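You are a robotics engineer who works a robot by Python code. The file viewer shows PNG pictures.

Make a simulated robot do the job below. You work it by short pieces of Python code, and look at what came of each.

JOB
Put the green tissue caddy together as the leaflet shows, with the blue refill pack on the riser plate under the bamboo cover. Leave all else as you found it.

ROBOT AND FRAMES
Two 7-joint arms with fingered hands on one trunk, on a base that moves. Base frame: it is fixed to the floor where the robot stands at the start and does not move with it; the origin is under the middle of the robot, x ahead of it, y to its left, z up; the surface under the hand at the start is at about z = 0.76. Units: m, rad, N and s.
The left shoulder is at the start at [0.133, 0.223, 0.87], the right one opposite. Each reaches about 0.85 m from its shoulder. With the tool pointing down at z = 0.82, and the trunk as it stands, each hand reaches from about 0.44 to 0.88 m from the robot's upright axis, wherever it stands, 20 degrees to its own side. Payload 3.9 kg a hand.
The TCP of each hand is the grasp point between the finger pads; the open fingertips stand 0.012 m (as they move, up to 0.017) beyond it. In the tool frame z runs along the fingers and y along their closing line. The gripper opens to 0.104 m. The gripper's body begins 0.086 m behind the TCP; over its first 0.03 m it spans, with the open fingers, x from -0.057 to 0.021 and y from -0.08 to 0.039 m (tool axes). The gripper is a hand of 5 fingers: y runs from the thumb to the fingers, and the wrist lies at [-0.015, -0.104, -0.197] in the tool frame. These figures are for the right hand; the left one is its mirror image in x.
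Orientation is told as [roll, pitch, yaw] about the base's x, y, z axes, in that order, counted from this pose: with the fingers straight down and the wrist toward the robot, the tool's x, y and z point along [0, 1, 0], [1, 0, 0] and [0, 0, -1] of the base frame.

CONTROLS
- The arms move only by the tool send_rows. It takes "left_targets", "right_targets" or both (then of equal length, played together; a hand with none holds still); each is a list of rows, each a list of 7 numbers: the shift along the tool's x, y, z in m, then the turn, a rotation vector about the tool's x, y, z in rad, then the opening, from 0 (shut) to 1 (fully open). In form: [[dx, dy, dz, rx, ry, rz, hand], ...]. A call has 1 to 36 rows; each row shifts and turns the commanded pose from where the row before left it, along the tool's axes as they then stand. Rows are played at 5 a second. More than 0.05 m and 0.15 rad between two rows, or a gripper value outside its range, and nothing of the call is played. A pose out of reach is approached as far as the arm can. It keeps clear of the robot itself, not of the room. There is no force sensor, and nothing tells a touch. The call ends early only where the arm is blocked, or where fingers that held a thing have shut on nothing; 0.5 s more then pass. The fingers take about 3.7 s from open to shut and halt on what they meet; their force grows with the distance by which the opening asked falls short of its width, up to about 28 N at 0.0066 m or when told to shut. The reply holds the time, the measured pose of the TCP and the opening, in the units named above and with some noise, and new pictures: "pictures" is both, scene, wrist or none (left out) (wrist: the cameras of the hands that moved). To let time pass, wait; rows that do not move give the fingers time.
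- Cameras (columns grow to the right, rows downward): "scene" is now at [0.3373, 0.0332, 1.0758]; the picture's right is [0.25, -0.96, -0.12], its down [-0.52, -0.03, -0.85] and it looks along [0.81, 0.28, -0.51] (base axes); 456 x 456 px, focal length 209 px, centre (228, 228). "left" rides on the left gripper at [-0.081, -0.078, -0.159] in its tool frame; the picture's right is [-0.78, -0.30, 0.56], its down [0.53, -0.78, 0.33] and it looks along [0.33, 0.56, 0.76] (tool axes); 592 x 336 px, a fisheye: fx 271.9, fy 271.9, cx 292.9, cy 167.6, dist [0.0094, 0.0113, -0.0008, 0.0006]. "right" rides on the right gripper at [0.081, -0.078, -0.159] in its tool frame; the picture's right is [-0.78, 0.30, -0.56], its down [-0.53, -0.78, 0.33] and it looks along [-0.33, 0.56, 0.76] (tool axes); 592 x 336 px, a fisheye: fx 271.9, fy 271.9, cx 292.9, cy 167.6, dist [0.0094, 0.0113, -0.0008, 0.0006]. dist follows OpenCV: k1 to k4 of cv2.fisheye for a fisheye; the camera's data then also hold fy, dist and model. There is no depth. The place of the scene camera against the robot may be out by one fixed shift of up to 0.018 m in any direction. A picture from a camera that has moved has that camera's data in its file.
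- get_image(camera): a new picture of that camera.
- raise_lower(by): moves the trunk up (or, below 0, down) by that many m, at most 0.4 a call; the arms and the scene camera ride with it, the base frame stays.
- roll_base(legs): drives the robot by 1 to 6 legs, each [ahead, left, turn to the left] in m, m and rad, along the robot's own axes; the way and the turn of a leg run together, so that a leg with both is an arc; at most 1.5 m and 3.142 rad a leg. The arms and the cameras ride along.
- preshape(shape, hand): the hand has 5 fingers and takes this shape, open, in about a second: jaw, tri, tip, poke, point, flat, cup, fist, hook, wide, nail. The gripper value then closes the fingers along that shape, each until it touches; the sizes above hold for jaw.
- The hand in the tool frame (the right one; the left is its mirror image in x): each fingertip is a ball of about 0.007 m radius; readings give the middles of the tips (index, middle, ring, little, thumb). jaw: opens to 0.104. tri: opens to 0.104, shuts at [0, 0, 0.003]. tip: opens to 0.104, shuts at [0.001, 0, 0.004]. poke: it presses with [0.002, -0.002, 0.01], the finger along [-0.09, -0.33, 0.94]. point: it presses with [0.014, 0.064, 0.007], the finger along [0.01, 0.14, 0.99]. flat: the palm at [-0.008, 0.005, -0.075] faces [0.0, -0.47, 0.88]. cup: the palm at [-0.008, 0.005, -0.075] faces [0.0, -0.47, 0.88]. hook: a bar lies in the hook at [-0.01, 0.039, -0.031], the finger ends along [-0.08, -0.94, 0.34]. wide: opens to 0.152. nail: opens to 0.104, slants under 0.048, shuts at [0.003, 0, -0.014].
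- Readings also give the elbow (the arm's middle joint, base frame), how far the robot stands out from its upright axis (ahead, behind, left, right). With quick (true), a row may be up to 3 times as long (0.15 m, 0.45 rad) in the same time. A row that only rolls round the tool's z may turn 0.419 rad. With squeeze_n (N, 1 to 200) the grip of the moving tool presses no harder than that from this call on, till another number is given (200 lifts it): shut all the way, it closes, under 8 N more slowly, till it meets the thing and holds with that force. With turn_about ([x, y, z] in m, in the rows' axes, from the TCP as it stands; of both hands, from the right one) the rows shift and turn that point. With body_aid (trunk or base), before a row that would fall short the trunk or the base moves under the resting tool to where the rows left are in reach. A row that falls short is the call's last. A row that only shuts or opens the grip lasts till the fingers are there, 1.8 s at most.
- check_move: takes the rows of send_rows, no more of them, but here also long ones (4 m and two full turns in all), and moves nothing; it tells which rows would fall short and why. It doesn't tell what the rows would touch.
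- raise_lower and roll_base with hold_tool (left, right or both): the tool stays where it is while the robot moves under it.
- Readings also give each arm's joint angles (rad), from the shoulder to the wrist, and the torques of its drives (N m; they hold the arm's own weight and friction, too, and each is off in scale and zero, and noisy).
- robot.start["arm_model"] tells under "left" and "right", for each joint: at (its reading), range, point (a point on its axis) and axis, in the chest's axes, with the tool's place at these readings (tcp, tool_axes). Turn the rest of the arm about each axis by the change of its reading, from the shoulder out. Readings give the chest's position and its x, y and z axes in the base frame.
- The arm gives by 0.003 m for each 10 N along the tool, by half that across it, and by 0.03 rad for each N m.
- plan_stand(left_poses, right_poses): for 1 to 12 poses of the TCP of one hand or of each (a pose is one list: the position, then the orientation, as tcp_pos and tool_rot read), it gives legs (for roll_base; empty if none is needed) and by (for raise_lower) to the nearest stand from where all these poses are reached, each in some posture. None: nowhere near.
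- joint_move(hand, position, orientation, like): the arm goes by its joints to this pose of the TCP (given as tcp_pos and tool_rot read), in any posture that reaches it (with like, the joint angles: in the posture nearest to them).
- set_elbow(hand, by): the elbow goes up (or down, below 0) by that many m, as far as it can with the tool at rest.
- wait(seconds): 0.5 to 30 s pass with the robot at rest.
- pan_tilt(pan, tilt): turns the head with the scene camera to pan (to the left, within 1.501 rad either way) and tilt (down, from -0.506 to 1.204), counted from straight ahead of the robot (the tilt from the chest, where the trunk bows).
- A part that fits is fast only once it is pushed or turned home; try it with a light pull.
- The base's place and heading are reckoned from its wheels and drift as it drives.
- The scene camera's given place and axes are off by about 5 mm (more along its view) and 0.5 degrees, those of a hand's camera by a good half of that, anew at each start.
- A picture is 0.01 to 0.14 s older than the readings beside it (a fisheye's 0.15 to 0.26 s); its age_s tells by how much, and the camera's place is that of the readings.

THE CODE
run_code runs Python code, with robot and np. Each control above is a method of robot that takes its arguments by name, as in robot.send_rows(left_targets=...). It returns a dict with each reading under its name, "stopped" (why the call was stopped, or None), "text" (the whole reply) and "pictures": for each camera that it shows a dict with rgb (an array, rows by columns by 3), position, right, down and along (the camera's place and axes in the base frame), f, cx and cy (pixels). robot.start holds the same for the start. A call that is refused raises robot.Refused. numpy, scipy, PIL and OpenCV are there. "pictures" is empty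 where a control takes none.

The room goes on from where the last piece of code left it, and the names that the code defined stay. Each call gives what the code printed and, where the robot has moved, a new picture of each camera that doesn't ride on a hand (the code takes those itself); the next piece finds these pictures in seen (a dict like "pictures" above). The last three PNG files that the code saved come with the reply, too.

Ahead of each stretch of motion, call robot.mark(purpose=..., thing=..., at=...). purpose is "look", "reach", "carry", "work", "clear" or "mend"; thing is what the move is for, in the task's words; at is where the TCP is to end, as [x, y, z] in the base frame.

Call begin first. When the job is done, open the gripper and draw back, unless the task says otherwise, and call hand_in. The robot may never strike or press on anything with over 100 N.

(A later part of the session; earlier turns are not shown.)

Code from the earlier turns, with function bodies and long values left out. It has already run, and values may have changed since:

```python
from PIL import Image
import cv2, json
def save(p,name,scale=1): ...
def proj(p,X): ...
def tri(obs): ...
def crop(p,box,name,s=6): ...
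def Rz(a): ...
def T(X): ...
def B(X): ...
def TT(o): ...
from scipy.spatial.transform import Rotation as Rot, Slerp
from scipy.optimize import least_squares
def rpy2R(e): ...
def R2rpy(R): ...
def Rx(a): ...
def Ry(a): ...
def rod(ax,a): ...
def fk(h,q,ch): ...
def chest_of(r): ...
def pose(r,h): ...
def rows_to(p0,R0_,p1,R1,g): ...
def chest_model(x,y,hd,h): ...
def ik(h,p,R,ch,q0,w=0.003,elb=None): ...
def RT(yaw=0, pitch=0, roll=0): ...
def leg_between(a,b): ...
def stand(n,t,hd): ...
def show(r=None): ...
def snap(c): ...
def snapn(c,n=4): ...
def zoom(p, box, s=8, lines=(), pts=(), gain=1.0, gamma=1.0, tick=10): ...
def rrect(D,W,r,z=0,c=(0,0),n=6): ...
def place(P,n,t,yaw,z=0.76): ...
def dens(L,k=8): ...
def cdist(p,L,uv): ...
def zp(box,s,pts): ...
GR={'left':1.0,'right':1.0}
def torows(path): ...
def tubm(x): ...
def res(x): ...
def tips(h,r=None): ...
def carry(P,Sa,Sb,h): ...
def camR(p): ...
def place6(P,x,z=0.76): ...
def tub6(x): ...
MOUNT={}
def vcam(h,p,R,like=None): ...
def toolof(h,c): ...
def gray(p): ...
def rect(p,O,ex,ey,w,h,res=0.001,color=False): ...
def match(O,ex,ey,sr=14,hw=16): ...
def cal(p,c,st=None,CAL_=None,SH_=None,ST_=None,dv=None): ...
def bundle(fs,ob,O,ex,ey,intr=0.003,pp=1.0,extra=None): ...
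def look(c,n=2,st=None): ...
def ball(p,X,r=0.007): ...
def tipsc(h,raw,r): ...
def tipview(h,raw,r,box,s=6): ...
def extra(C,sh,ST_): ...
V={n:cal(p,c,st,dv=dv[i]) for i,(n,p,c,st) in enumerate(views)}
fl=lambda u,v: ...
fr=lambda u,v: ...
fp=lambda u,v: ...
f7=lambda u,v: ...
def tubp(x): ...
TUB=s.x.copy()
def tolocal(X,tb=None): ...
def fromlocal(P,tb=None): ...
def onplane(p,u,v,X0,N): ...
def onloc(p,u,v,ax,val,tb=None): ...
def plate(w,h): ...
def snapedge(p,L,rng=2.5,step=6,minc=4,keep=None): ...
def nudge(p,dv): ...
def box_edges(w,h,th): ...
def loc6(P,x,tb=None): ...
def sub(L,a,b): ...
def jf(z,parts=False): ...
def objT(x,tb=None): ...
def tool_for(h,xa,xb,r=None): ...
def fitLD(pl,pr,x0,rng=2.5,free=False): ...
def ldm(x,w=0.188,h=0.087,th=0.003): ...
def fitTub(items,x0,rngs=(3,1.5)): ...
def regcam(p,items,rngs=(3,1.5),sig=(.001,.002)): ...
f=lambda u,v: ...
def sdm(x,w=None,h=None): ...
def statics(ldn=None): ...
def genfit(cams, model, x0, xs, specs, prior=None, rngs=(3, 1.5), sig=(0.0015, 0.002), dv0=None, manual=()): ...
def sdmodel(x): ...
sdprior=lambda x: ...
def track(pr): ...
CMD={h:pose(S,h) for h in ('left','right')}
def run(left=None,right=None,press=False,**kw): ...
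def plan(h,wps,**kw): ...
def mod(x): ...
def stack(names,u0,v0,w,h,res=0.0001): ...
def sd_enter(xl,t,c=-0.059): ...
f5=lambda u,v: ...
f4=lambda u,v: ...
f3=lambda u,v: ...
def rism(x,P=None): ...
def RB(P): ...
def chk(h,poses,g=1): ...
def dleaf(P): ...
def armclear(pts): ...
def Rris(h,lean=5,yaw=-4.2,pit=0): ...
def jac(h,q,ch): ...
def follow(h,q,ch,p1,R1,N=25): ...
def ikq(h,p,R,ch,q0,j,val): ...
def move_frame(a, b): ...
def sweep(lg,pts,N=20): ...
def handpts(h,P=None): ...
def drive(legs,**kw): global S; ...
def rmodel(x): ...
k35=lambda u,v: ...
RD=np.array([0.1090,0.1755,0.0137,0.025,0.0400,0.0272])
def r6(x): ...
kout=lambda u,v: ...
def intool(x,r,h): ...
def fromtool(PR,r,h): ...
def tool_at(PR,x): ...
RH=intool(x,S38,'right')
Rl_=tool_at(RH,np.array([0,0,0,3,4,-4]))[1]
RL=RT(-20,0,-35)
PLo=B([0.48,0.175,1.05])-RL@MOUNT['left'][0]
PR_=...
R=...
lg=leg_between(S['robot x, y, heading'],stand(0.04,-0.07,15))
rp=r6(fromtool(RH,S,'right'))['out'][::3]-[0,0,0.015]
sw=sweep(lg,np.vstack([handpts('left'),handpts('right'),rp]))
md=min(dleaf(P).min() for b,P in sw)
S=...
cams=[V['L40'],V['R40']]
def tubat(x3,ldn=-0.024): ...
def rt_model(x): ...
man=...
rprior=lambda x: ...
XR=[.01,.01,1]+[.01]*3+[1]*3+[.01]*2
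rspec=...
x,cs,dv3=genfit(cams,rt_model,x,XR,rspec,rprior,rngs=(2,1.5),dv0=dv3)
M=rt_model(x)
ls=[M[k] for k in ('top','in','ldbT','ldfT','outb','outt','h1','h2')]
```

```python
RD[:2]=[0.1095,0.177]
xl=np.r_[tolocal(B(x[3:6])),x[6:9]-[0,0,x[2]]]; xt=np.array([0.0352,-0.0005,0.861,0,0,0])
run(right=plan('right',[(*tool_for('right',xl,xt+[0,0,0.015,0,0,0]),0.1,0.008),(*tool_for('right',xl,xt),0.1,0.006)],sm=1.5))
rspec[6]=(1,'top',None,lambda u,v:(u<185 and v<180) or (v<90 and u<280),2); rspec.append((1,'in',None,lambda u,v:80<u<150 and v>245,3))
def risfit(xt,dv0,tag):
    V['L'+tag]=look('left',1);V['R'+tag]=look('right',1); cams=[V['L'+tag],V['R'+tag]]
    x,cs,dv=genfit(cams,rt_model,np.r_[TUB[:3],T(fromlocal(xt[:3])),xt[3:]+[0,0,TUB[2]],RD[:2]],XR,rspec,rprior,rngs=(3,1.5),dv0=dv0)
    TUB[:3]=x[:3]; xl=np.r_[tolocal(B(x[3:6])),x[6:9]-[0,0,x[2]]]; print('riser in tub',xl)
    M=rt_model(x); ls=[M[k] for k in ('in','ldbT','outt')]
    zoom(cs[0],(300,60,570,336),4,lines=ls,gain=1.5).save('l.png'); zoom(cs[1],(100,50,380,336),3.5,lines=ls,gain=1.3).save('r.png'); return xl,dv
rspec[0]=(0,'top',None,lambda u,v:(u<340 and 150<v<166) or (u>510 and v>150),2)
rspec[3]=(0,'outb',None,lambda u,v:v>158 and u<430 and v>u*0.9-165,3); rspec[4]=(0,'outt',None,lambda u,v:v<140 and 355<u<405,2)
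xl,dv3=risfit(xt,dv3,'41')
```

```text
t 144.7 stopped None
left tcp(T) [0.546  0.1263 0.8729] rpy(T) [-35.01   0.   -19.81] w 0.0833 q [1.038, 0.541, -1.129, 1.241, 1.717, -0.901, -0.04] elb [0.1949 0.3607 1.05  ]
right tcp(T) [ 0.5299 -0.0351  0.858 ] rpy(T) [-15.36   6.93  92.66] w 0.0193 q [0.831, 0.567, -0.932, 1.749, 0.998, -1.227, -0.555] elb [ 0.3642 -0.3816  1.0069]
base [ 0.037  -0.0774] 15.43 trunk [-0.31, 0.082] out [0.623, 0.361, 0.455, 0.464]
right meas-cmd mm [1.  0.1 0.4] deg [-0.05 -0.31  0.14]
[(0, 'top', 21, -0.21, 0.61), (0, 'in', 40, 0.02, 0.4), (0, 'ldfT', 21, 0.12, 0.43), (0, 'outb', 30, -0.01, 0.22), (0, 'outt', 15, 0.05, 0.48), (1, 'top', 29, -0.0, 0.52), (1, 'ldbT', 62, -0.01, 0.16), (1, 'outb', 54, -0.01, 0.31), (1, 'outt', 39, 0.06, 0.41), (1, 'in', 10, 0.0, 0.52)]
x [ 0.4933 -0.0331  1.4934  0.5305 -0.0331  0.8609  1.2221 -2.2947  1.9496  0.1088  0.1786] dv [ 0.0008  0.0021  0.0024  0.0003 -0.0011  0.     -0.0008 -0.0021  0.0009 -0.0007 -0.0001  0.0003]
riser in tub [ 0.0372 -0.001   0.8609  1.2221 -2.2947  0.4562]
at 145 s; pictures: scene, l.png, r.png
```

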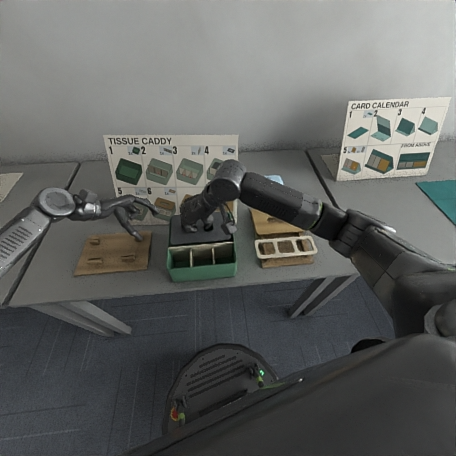

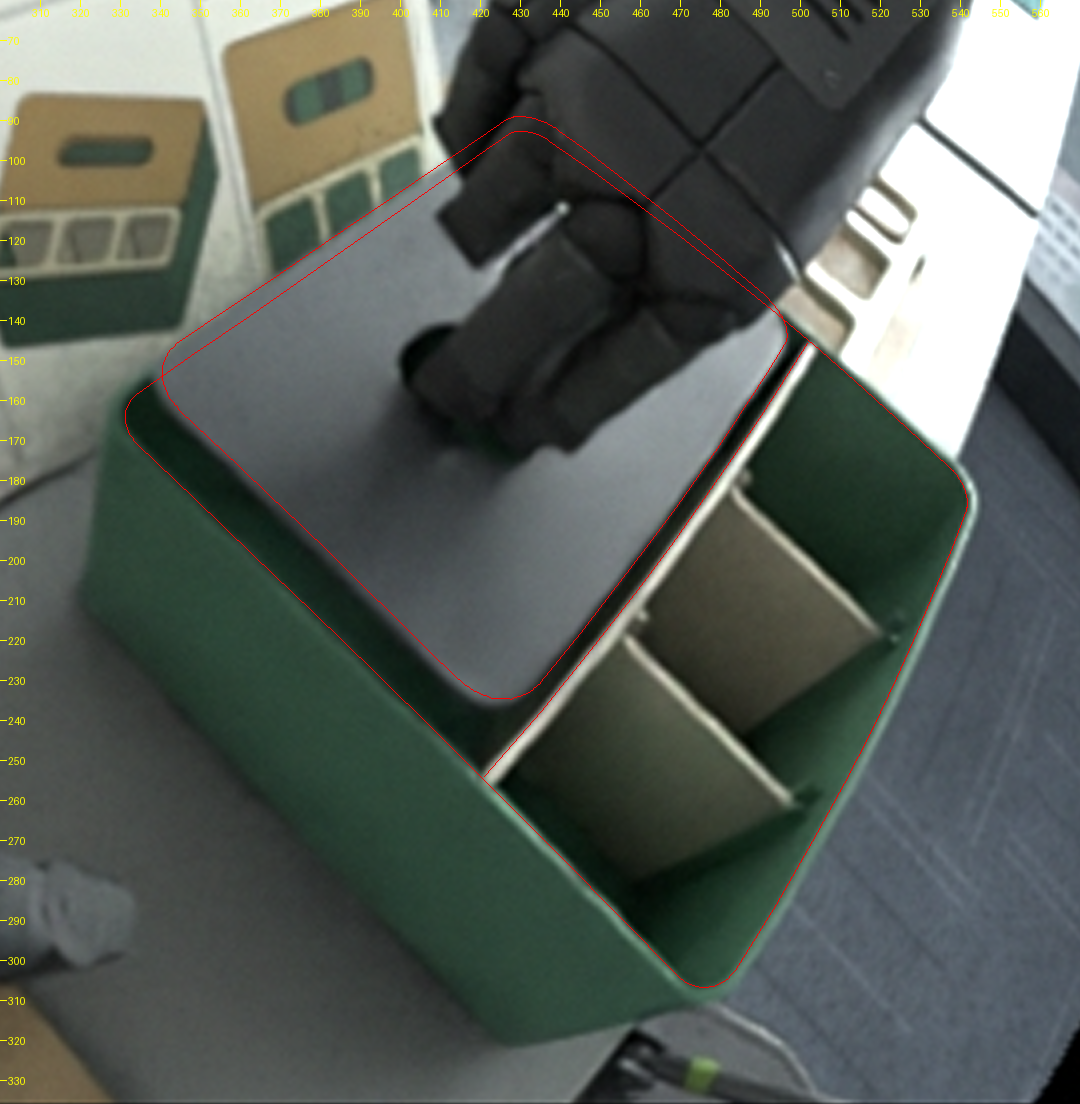

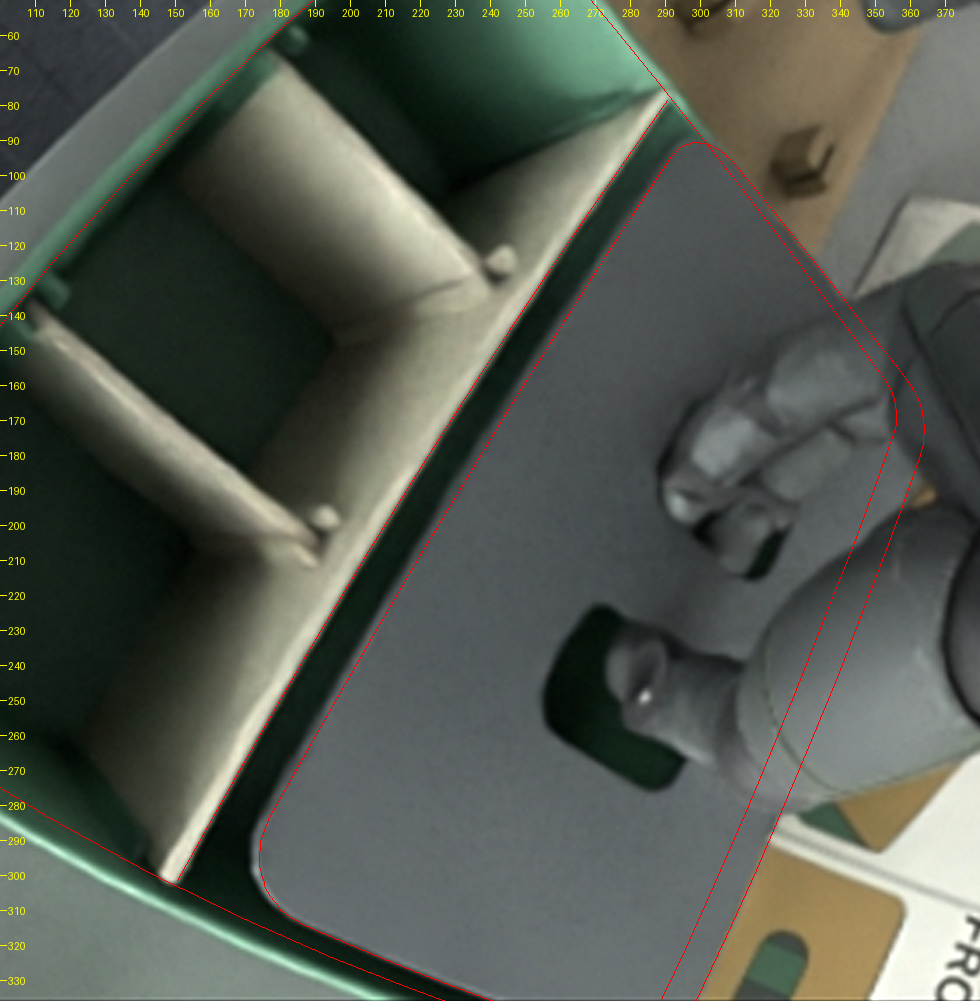

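```python
xa=np.array([0.0372,0.0005,0.861,0.5,-1.2,0.3]); xt=np.array([0.035,0,0.835,0,0,0])
run(right=plan('right',[(*tool_for('right',xa,xt+[0,0,0.023,0,0,0]),0.1,0.003),(*tool_for('right',xa,xt),0.1,0.006)],sm=1.5))
V['L42']=look('left',1);V['R42']=look('right',1)
ls=list(r6(fromtool(RH,S,'right')).values())
zoom(V['L42'],(300,60,570,336),3.5,gain=1.5).save('l.png'); zoom(V['R42'],(100,30,400,336),3,lines=ls,gain=1.3).save('r.png')
```

```text
t 146.6 stopped None
left tcp(T) [0.546  0.1263 0.873 ] rpy(T) [-35.01   0.   -19.81] w 0.0833 q [1.038, 0.541, -1.129, 1.241, 1.717, -0.901, -0.04] elb [0.1949 0.3607 1.05  ]
right tcp(T) [ 0.5283 -0.0353  0.8322] rpy(T) [-14.09   7.51  92.78] w 0.0193 q [0.801, 0.553, -0.949, 1.702, 0.986, -1.192, -0.579] elb [ 0.3578 -0.382   0.9979]
base [ 0.037  -0.0774] 15.43 trunk [-0.31, 0.082] out [0.623, 0.361, 0.455, 0.46]
right meas-cmd mm [0.7 0.4 0.2] deg [-0.09  0.04  0.26]
at 147 s; pictures: scene, l.png, r.png
```

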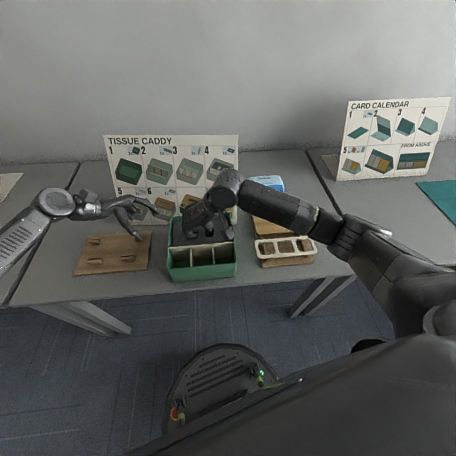

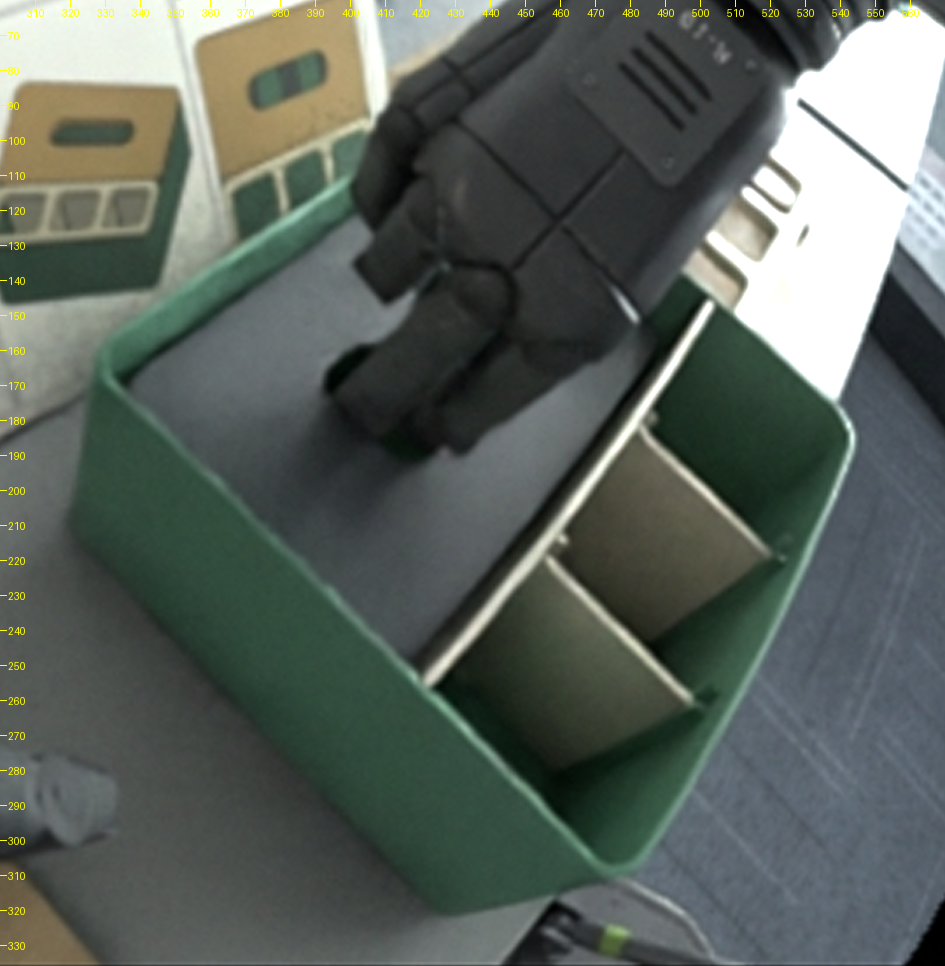

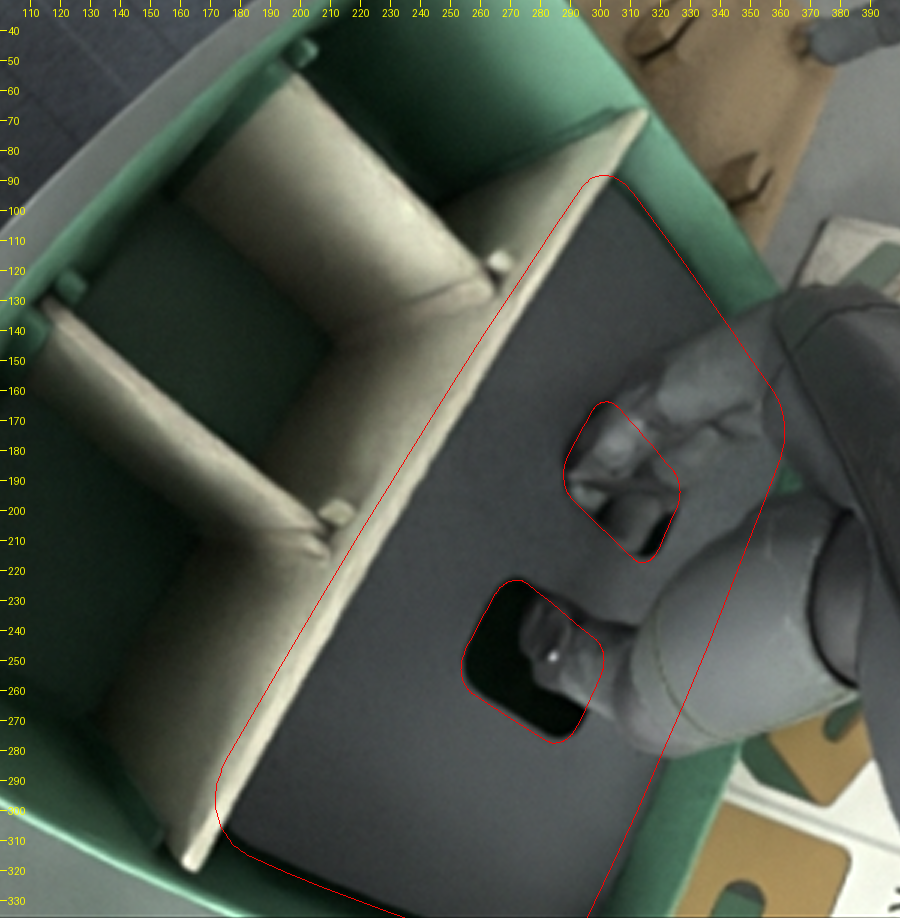

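```python
p,R=CMD['right']; p1=p.copy(); p1[2]=0.783; R1=RT(92.6,5,-11)
run(right=plan('right',[(p1+[0,0,0.012],R,0.1,0.012),(p1,R1,0.1,0.004),(p1,R1,0.29,1),(p1,RT(92.3,2,-8),0.29,1,2)],sm=1.5,wrot=0.03),press=True)
print(S['right_fingertips'])
V['L43']=look('left',1);V['R43']=look('right',1)
ls=list(r6(np.r_[T(fromlocal([0.035,0,0.7815])),0,0,TUB[2]]).values())
zoom(nudge(V['L43'],dv3[:6]),(300,60,570,336),3.5,lines=ls,gain=1.8).save('l.png'); zoom(nudge(V['R43'],dv3[6:]),(100,30,400,336),3,lines=ls,gain=1.3).save('r.png')
```

```text
t 150.4 stopped None
left tcp(T) [0.5459 0.1261 0.873 ] rpy(T) [-35.01   0.   -19.81] w 0.0833 q [1.038, 0.541, -1.129, 1.239, 1.717, -0.901, -0.04] elb [0.1949 0.3607 1.05  ]
right tcp(T) [ 0.5286 -0.0364  0.7824] rpy(T) [-7.96  2.06 92.26] w 0.0308 q [0.724, 0.539, -0.922, 1.545, 1.121, -1.063, -0.721] elb [ 0.3427 -0.3797  0.9824]
base [ 0.037  -0.0774] 15.43 trunk [-0.31, 0.082] out [0.623, 0.361, 0.455, 0.458]
right meas-cmd mm [ 0.7 -0.9 -0.6] deg [-0.06  0.03 -0.04]
[[0.0092, 0.0212, 0.004], [-0.0092, 0.0211, 0.0044], [-0.0245, -0.0064, -0.0563], [-0.0367, -0.0079, -0.0614], [-0.0001, -0.0217, 0.0032]]
at 150 s; pictures: scene, l.png, r.png
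```

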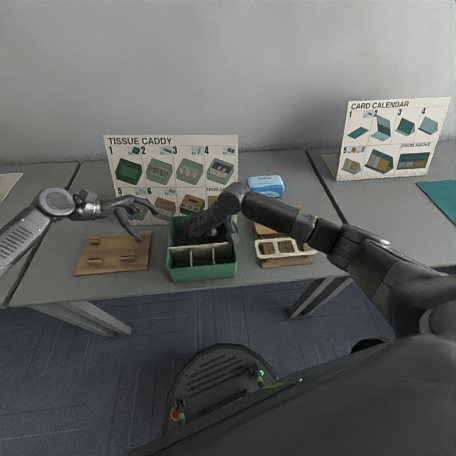

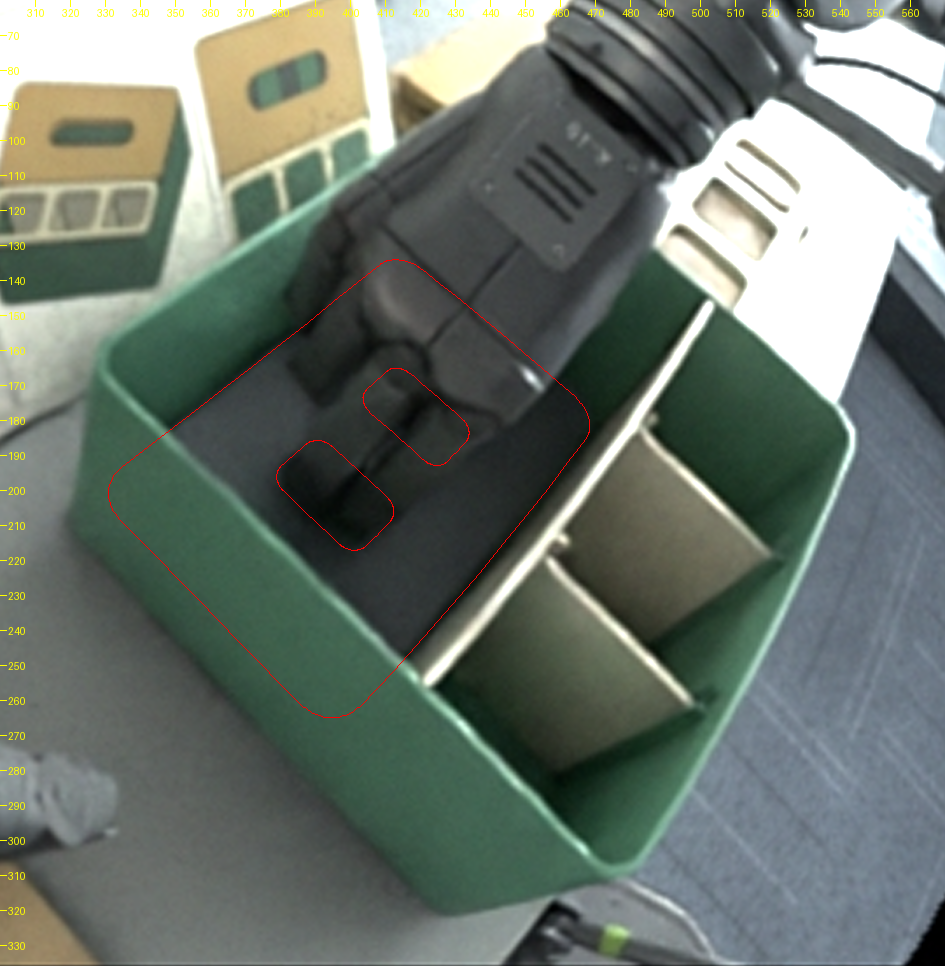

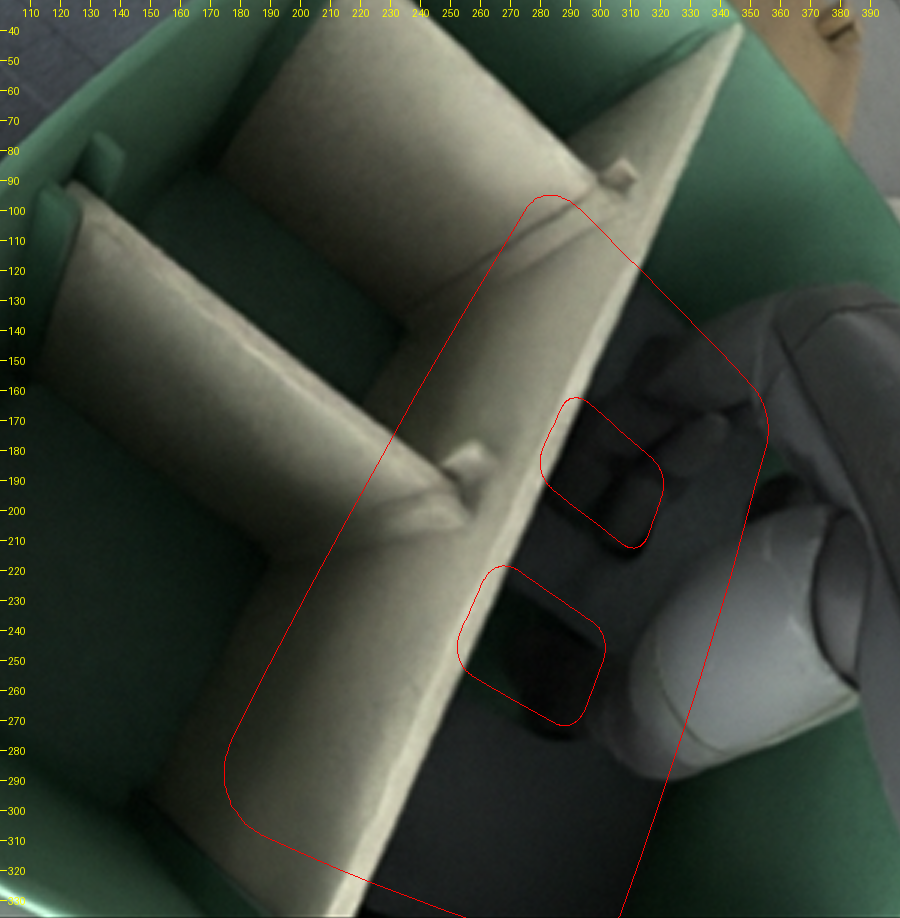

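```python
robot.mark(purpose='clear',thing='riser plate',at=B([0.53,-0.07,0.92]).tolist())
p,R=CMD['right']
run(right=plan('right',[(p+[0,0,0.02],R,0.29,0.01),(p+[0,0,0.10],R,0.29,0.028),(B([0.535,-0.08,0.92]),RT(75,0,-3),0.45,0.03)]))
V['L44']=look('left',2);V['R44']=look('right',2);S44=S
save(V['R44'],'r.png',2)
Image.fromarray(np.vstack([np.hstack([np.array(zoom(V['R0'],(200,65,300,155),6)),np.array(zoom(V['P2'],(32,130,132,220),6))]),np.hstack([np.array(zoom(V['R3'],(160,120,260,210),6)),np.array(zoom(V['L3'],(375,30,475,120),6))])])).save('s.png')
```

```text
t 152.8 stopped None
left tcp(T) [0.546  0.1261 0.8729] rpy(T) [-35.01   0.11 -19.81] w 0.0833 q [1.038, 0.541, -1.129, 1.239, 1.717, -0.901, -0.042] elb [0.1949 0.3607 1.05  ]
right tcp(T) [ 0.5365 -0.0804  0.92  ] rpy(T) [-2.98  0.   74.73] w 0.047 q [0.827, 0.698, -0.754, 1.827, 1.164, -1.285, -0.255] elb [ 0.355  -0.4249  1.0235]
base [ 0.037  -0.0774] 15.43 trunk [-0.31, 0.082] out [0.623, 0.361, 0.454, 0.504]
right meas-cmd mm [ 1.5 -0.4 -0. ] deg [ 0.01  0.02 -0.27]
at 153 s; pictures: scene, r.png, s.png
```

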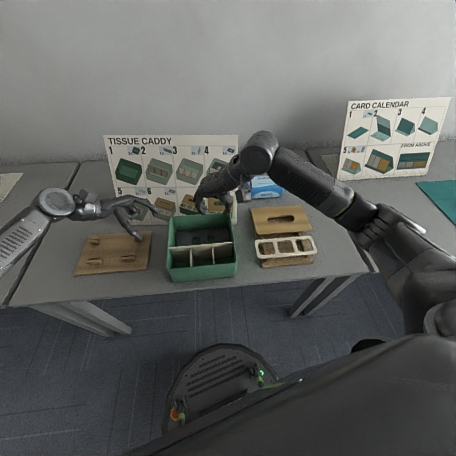

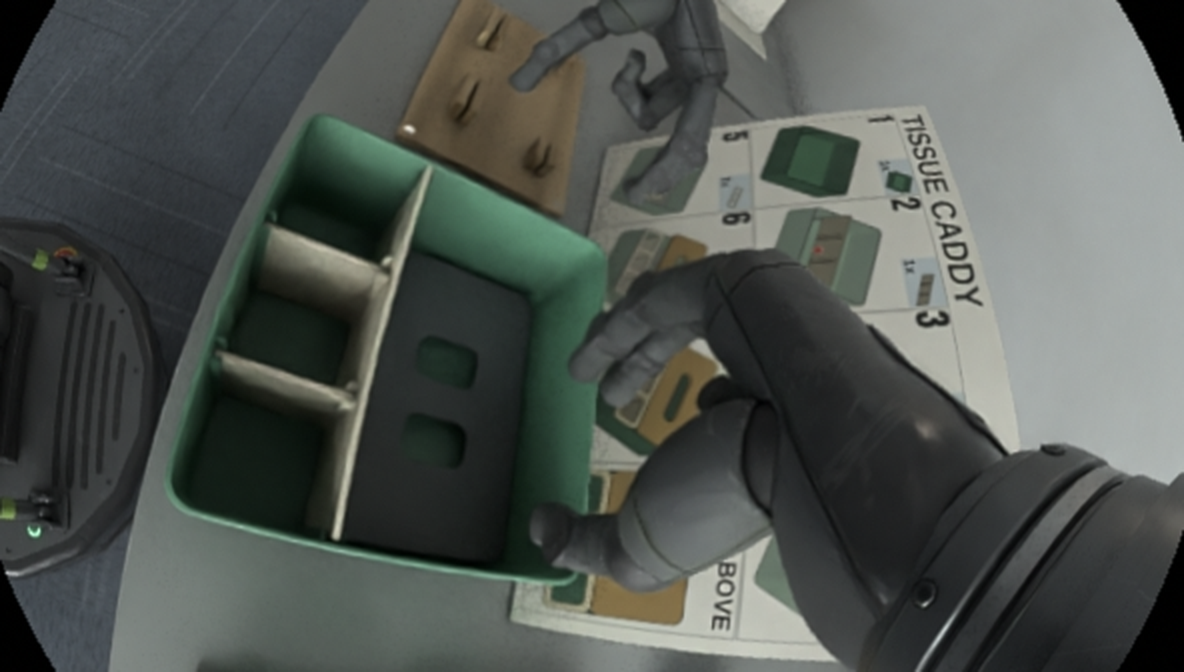

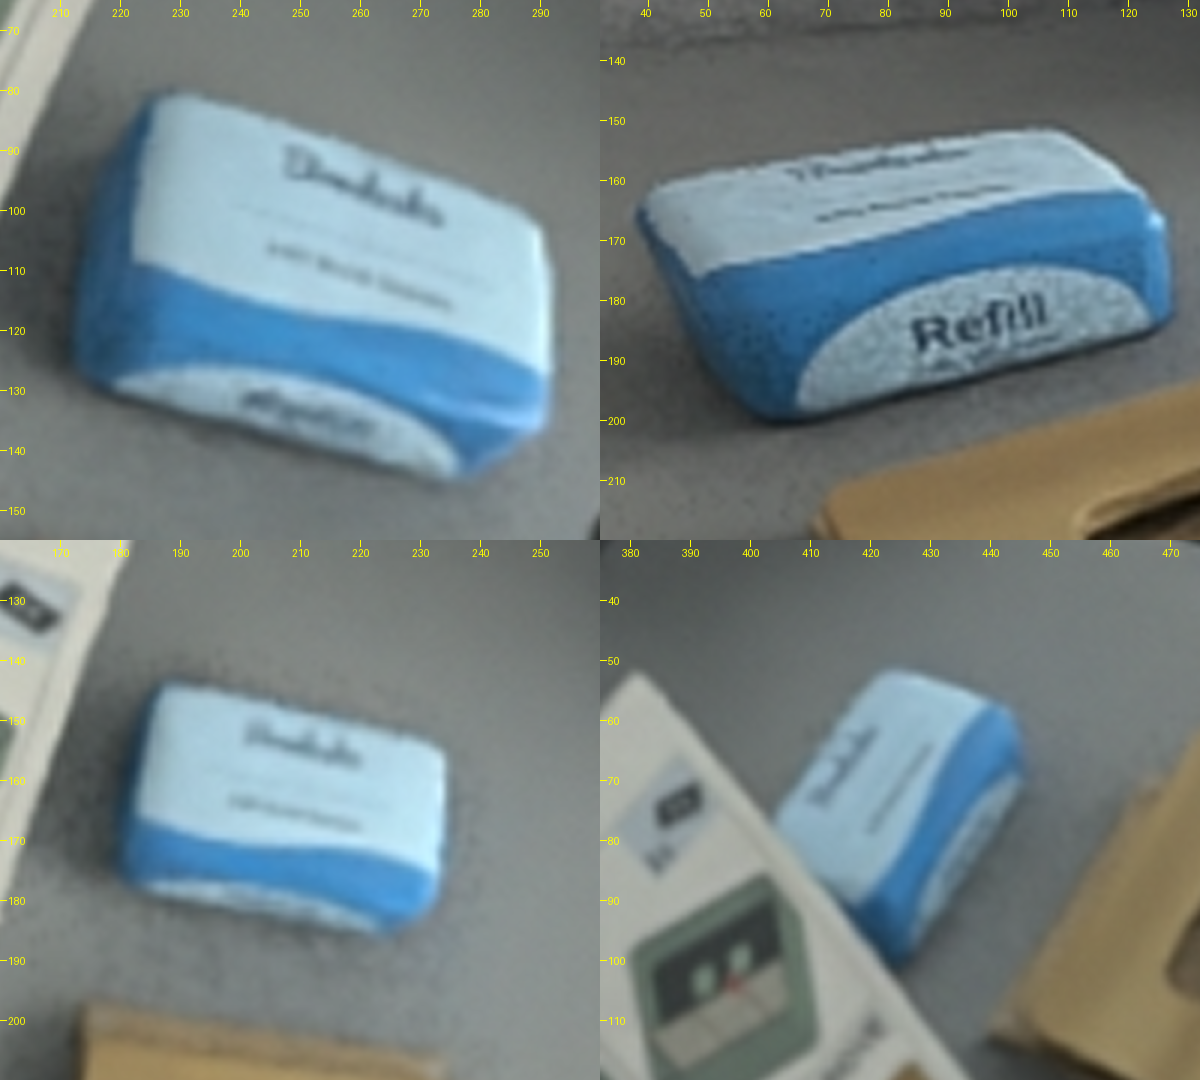

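```python
from scipy.spatial import ConvexHull
dirs=np.array([[np.cos(a)*np.cos(b),np.sin(a)*np.cos(b),np.sin(b)] for a in np.linspace(0,np.pi/2,5) for b in np.linspace(0,np.pi/2,5)])
def rbox(D,W,H,r): return np.vstack([(np.array([D/2-r,W/2-r,H/2-r])+r*dirs)*[sx,sy,sz] for sx in(1,-1) for sy in(1,-1) for sz in (1,-1)])
def hulld(p,P,uv):
    h=ConvexHull(proj(p,P)); return (uv@h.equations[:,:2].T+h.equations[:,2]).max(1)
def bluec(p,near):
    a=cv2.resize(p['rgb'],None,fx=4,fy=4,interpolation=cv2.INTER_CUBIC).astype(int); m=((a[...,2]-a[...,0])>24).astype(np.uint8)
    n,lab,st,cen=cv2.connectedComponentsWithStats(m); j=min([i for i in range(1,n) if st[i,4]>4000],key=lambda i:np.linalg.norm(cen[i]/4-near))
    hull=cv2.convexHull(np.argwhere(lab==j)[:,::-1].astype(np.int32)).reshape(-1,2); return (dens(np.vstack([hull,hull[:1]]),2)+.5)/4
oc=[(V[n],bluec(V[n],proj(V[n],B([.79,-.29,.79]))[0])) for n in ('R0','P2','R3','P0','P3')]
oc+=[(V['L3'],zp((375,30),6,np.array([(820,758),(895,668),(960,686),(1005,705),(1026,765),(960,885)])-[600,540])),(V['R11'],zp((0,0),2,[(835,230),(900,258),(975,302),(995,330),(985,390),(815,255)]))]
def packP(x): return place(rbox(x[3],x[4],x[5],x[6]),x[0],x[1],x[2],0.762+x[5]/2)
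s=least_squares(lambda x:np.concatenate([hulld(p,packP(x),uv)*(1 if len(uv)>10 else 2.5) for p,uv in oc]),[.79,-.29,0,.09,.15,.05,.012],x_scale=[.01,.01,1,.01,.01,.01,.01],loss='soft_l1'); print(s.x,s.fun.std()); PACK=s.x
print('top text',TT([(V['R0'],200+360/6,65+277/6),(V['P2'],32+(915-600)/6,130+203/6),(V['L3'],375+(897-600)/6,30+(790-540)/6)]))
```

```text
[ 0.7639 -0.2939  0.72    0.0877  0.1459  0.0516  0.013 ] 0.7061637182767394
top text (array([ 0.7534, -0.291 ,  0.8156]), [[-0.3, -0.3], [0.4, -0.2], [0.1, 0.1]])
at 153 s; pictures: none, as the robot has not moved
```

```python
robot.mark(purpose='reach',thing='blue refill pack',at=B([0.755,-0.294,0.785]).tolist())
r=robot.preshape(shape='wide',hand='right'); S={**S,**r}; GR['right']=1.0; show(); print(S['right_fingertips'])
V['L45']=look('left',1);V['R45']=look('right',1);V['P45']=look('scene',2);S45=S
save(V['R45'],'r.png',2); zoom(V['P45'],(170,140,280,240),9,gain=2,pts=tips('right')).save('s.png'); save(V['L45'],'l.png',2)
```

```text
t 153.7 stopped None
left tcp(T) [0.5461 0.1259 0.873 ] rpy(T) [-35.01   0.   -19.81] w 0.0833 q [1.038, 0.541, -1.129, 1.239, 1.717, -0.901, -0.04] elb [0.1949 0.3607 1.05  ]
right tcp(T) [ 0.5364 -0.0803  0.9199] rpy(T) [-2.98  0.   74.85] w 0.149 q [0.829, 0.698, -0.756, 1.827, 1.166, -1.285, -0.257] elb [ 0.3604 -0.4238  1.0255]
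base [ 0.037  -0.0774] 15.43 trunk [-0.31, 0.082] out [0.623, 0.361, 0.454, 0.504]
[[0.0054, 0.0819, -0.0142], [-0.0107, 0.0794, -0.0095], [-0.0275, 0.0741, -0.0112], [-0.0455, 0.0669, -0.0268], [-0.0008, -0.0825, -0.0128]]
at 154 s; pictures: scene, r.png, s.png, l.png
```

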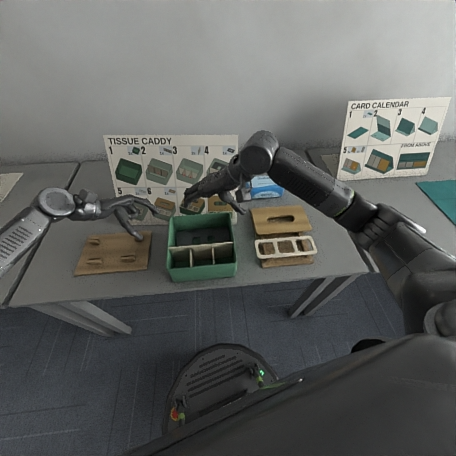

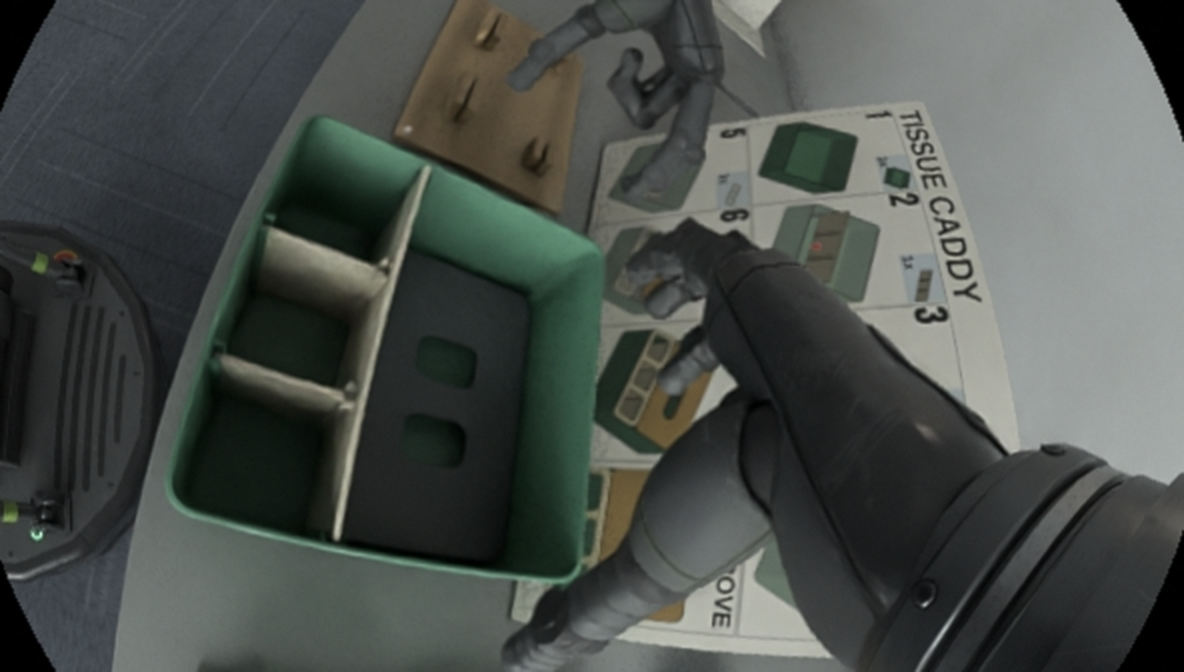

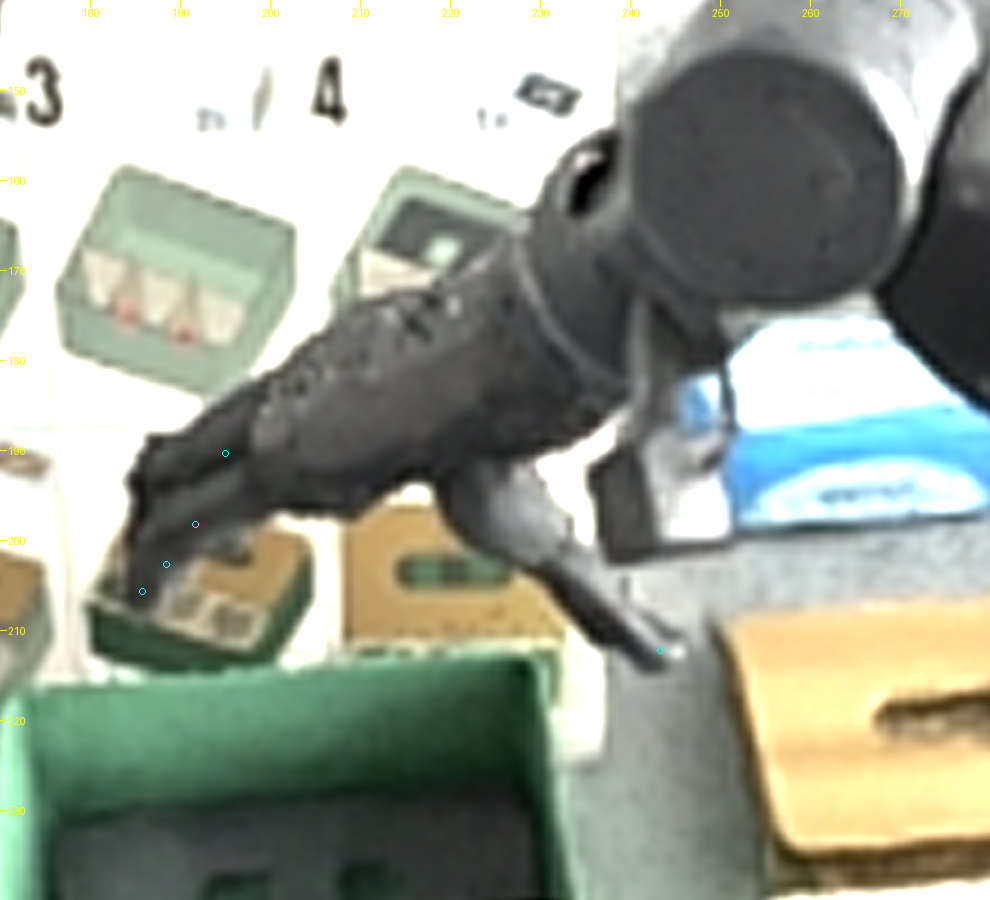

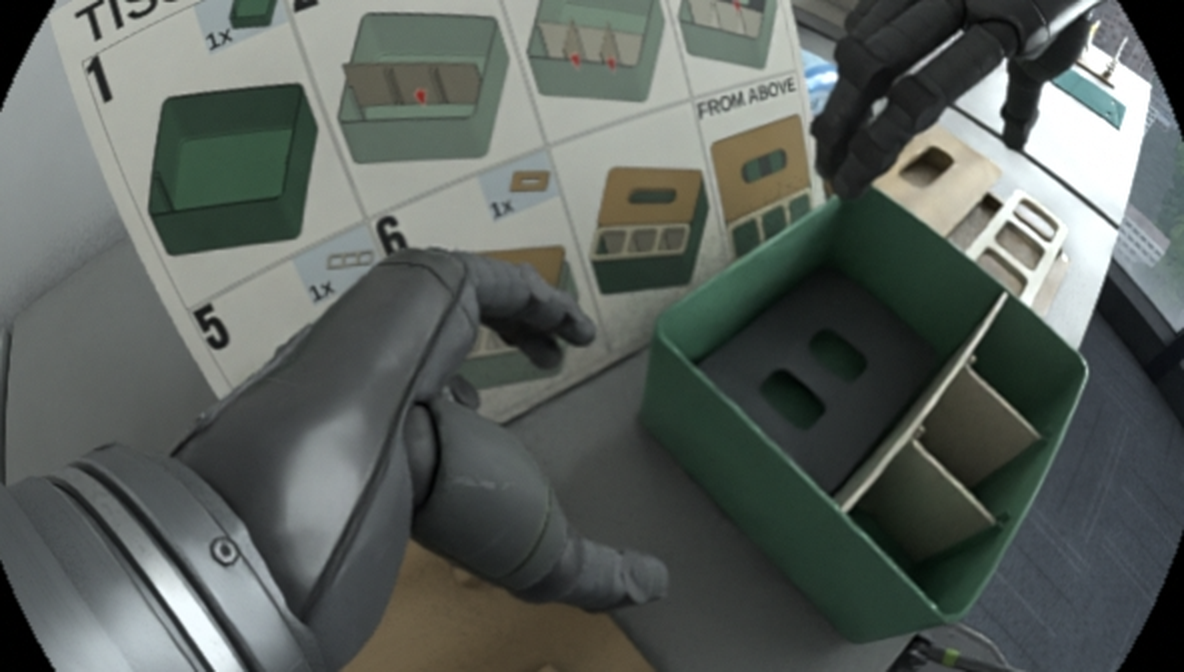

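```python
show()
print(list(V.keys()))
```

```text
t 153.7 stopped None
left tcp(T) [0.5461 0.1259 0.873 ] rpy(T) [-35.01   0.   -19.81] w 0.0833 q [1.038, 0.541, -1.129, 1.239, 1.717, -0.901, -0.04] elb [0.1949 0.3607 1.05  ]
right tcp(T) [ 0.5364 -0.0803  0.9199] rpy(T) [-2.98  0.   74.85] w 0.149 q [0.829, 0.698, -0.756, 1.827, 1.166, -1.285, -0.257] elb [ 0.3604 -0.4238  1.0255]
base [ 0.037  -0.0774] 15.43 trunk [-0.31, 0.082] out [0.623, 0.361, 0.454, 0.504]
['P0', 'P1', 'P3', 'L0', 'R0', 'L3', 'R3', 'P4', 'L4', 'R4', 'L7', 'P11', 'L8', 'L9', 'L10', 'L11', 'R10', 'R11', 'L5', 'R7', 'P2', 'L12', 'R12', 'L13', 'R13', 'L14', 'R14', 'L15', 'R15', 'L16', 'R16', 'L17', 'R17', 'L18', 'R18', 'L19', 'R19', 'L20', 'R20', 'L21', 'L22', 'L23', 'R23', 'L24', 'R24', 'L25', 'R25', 'L26', 'R26', 'L27', 'R27', 'L28', 'L29', 'R29', 'L30', 'R30', 'L31', 'R31', 'L32', 'R32', 'L33', 'R33', 'R34', 'L34', 'P34', 'R35', 'R36', 'R37', 'R38', 'R39', 'L40', 'R40', 'L41', 'R41', 'L42', 'R42', 'L43', 'R43', 'L44', 'R44', 'L45', 'R45', 'P45']
at 154 s; pictures: none, as the robot has not moved
```

```python
for k in ['P45','R45','L45']:
    p=V[k]; a=p.get('img',p['rgb']); 
    Image.fromarray(np.clip(a,0,255).astype(np.uint8)).resize((a.shape[1]*2,a.shape[0]*2),Image.LANCZOS).save(k+'.png')
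```

```text
at 154 s; pictures: P45.png, R45.png, L45.png
```

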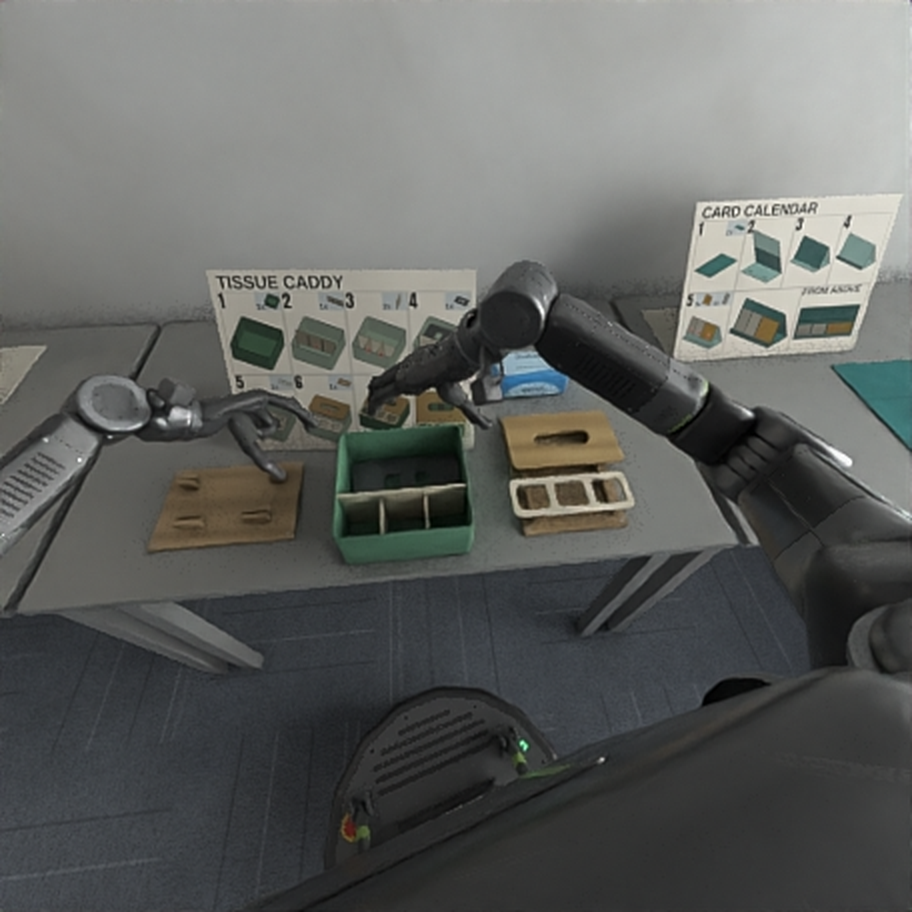

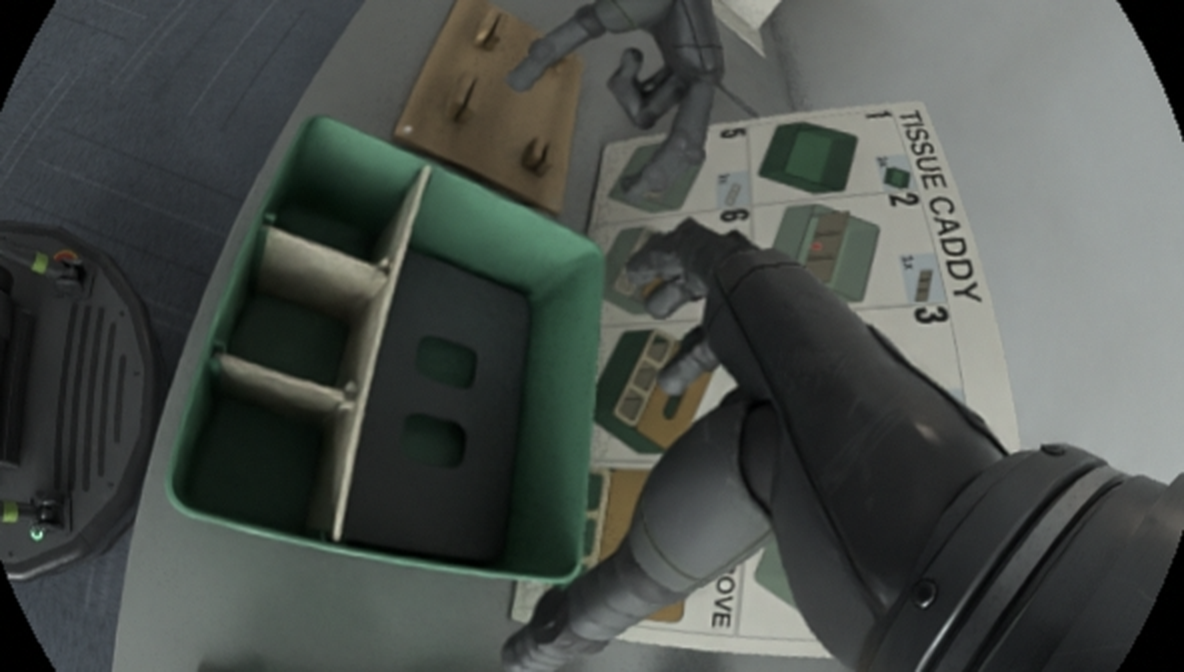

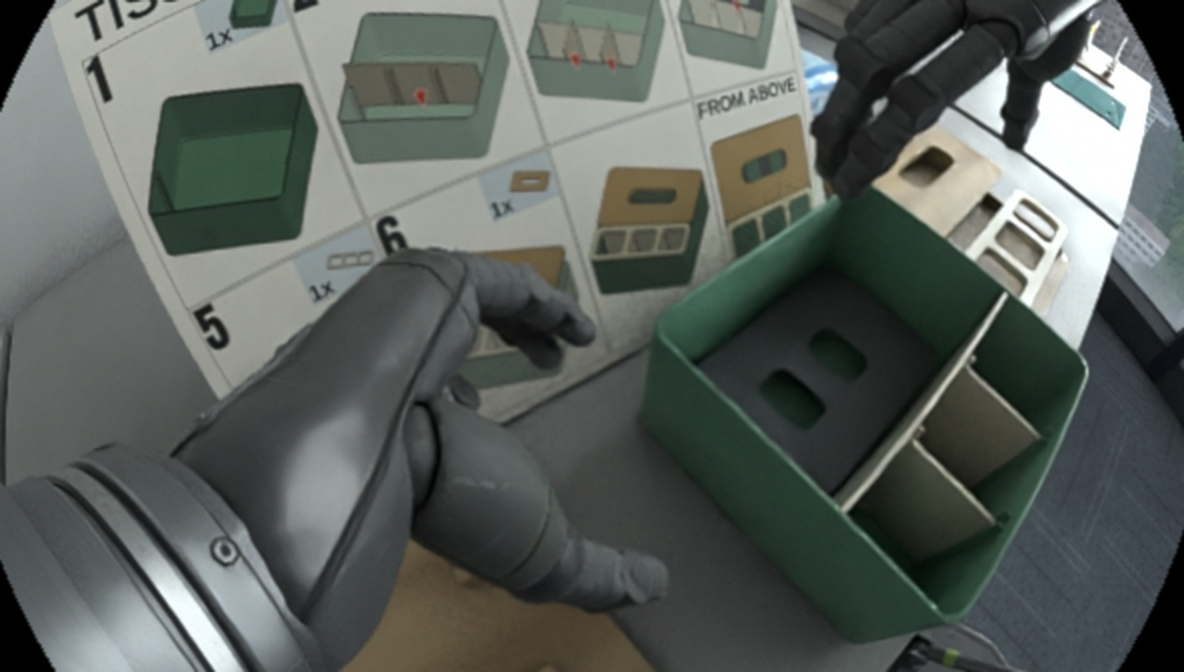

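```python
ch=chest_of(S); q0=np.array(S['right_joint angles'])
print('shoulder',T(fk('right',q0,ch)[2][1]))
for pitch in (0,-4,-8):
  for roll in (0,10,18):
    pg=B([0.766,-0.291-0.04,0.799]); Rg=RT(0.7,pitch,roll)
    q=follow('right',q0,ch,pg+[0,0,.07],Rg); q2=follow('right',q,ch,pg,Rg)
    pp,RR,pts=fk('right',q2,ch)
    pl=fromlocal([0.035,-0.04,0.858]); Rl=RT(1.5,pitch,roll-22)
    q3=follow('right',q,ch,pl,Rl)
    print(pitch,roll,'grasp',q2.round(2),'err',np.linalg.norm(pp-pg).round(4),'leaf',dleaf(handpts('right',(pg,Rg))).min().round(3),'| place',q3.round(2),'leaf',dleaf(handpts('right',(pl,Rl))).min().round(3))
```

```text
shoulder [ 0.1133 -0.2859  1.1945]
0 0 grasp [ 0.86  0.63 -0.61  0.89  0.67 -0.9   0.31] err 0.0 leaf 0.046 | place [ 0.79  0.3  -1.04  1.74  0.05 -1.95  0.96] leaf 0.041
0 10 grasp [ 0.84  0.65 -0.54  0.83  0.89 -0.84  0.18] err 0.0 leaf 0.075 | place [ 0.75  0.37 -0.97  1.83  0.13 -1.84  1.04] leaf 0.043
0 18 grasp [ 0.84  0.65 -0.48  0.75  1.08 -0.82  0.04] err 0.0 leaf 0.099 | place [ 0.7   0.44 -0.91  1.9   0.19 -1.74  1.1 ] leaf 0.04
-4 0 grasp [ 0.79  0.65 -0.58  0.97  0.61 -0.85  0.36] err 0.0 leaf 0.049 | place [ 0.74  0.28 -1.02  1.77 -0.07 -1.94  0.94] leaf 0.043
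-4 10 grasp [ 0.78  0.67 -0.51  0.91  0.85 -0.78  0.22] err 0.0 leaf 0.078 | place [ 0.69  0.36 -0.95  1.86  0.01 -1.83  1.02] leaf 0.045
-4 18 grasp [ 0.77  0.67 -0.46  0.83  1.07 -0.75  0.06] err 0.0 leaf 0.102 | place [ 0.64  0.42 -0.89  1.93  0.07 -1.72  1.07] leaf 0.042
-8 0 grasp [ 0.73  0.66 -0.54  1.03  0.54 -0.79  0.41] err 0.0 leaf 0.052 | place [ 0.68  0.26 -0.99  1.79 -0.2  -1.92  0.92] leaf 0.045
-8 10 grasp [ 0.71  0.68 -0.48  0.97  0.81 -0.71  0.25] err 0.0 leaf 0.081 | place [ 0.62  0.33 -0.92  1.89 -0.12 -1.8   0.98] leaf 0.047
-8 18 grasp [ 0.71  0.68 -0.43  0.9   1.06 -0.68  0.06] err 0.0 leaf 0.105 | place [ 0.56  0.39 -0.85  1.95 -0.06 -1.7   1.03] leaf 0.045
at 154 s; pictures: none, as the robot has not moved
```

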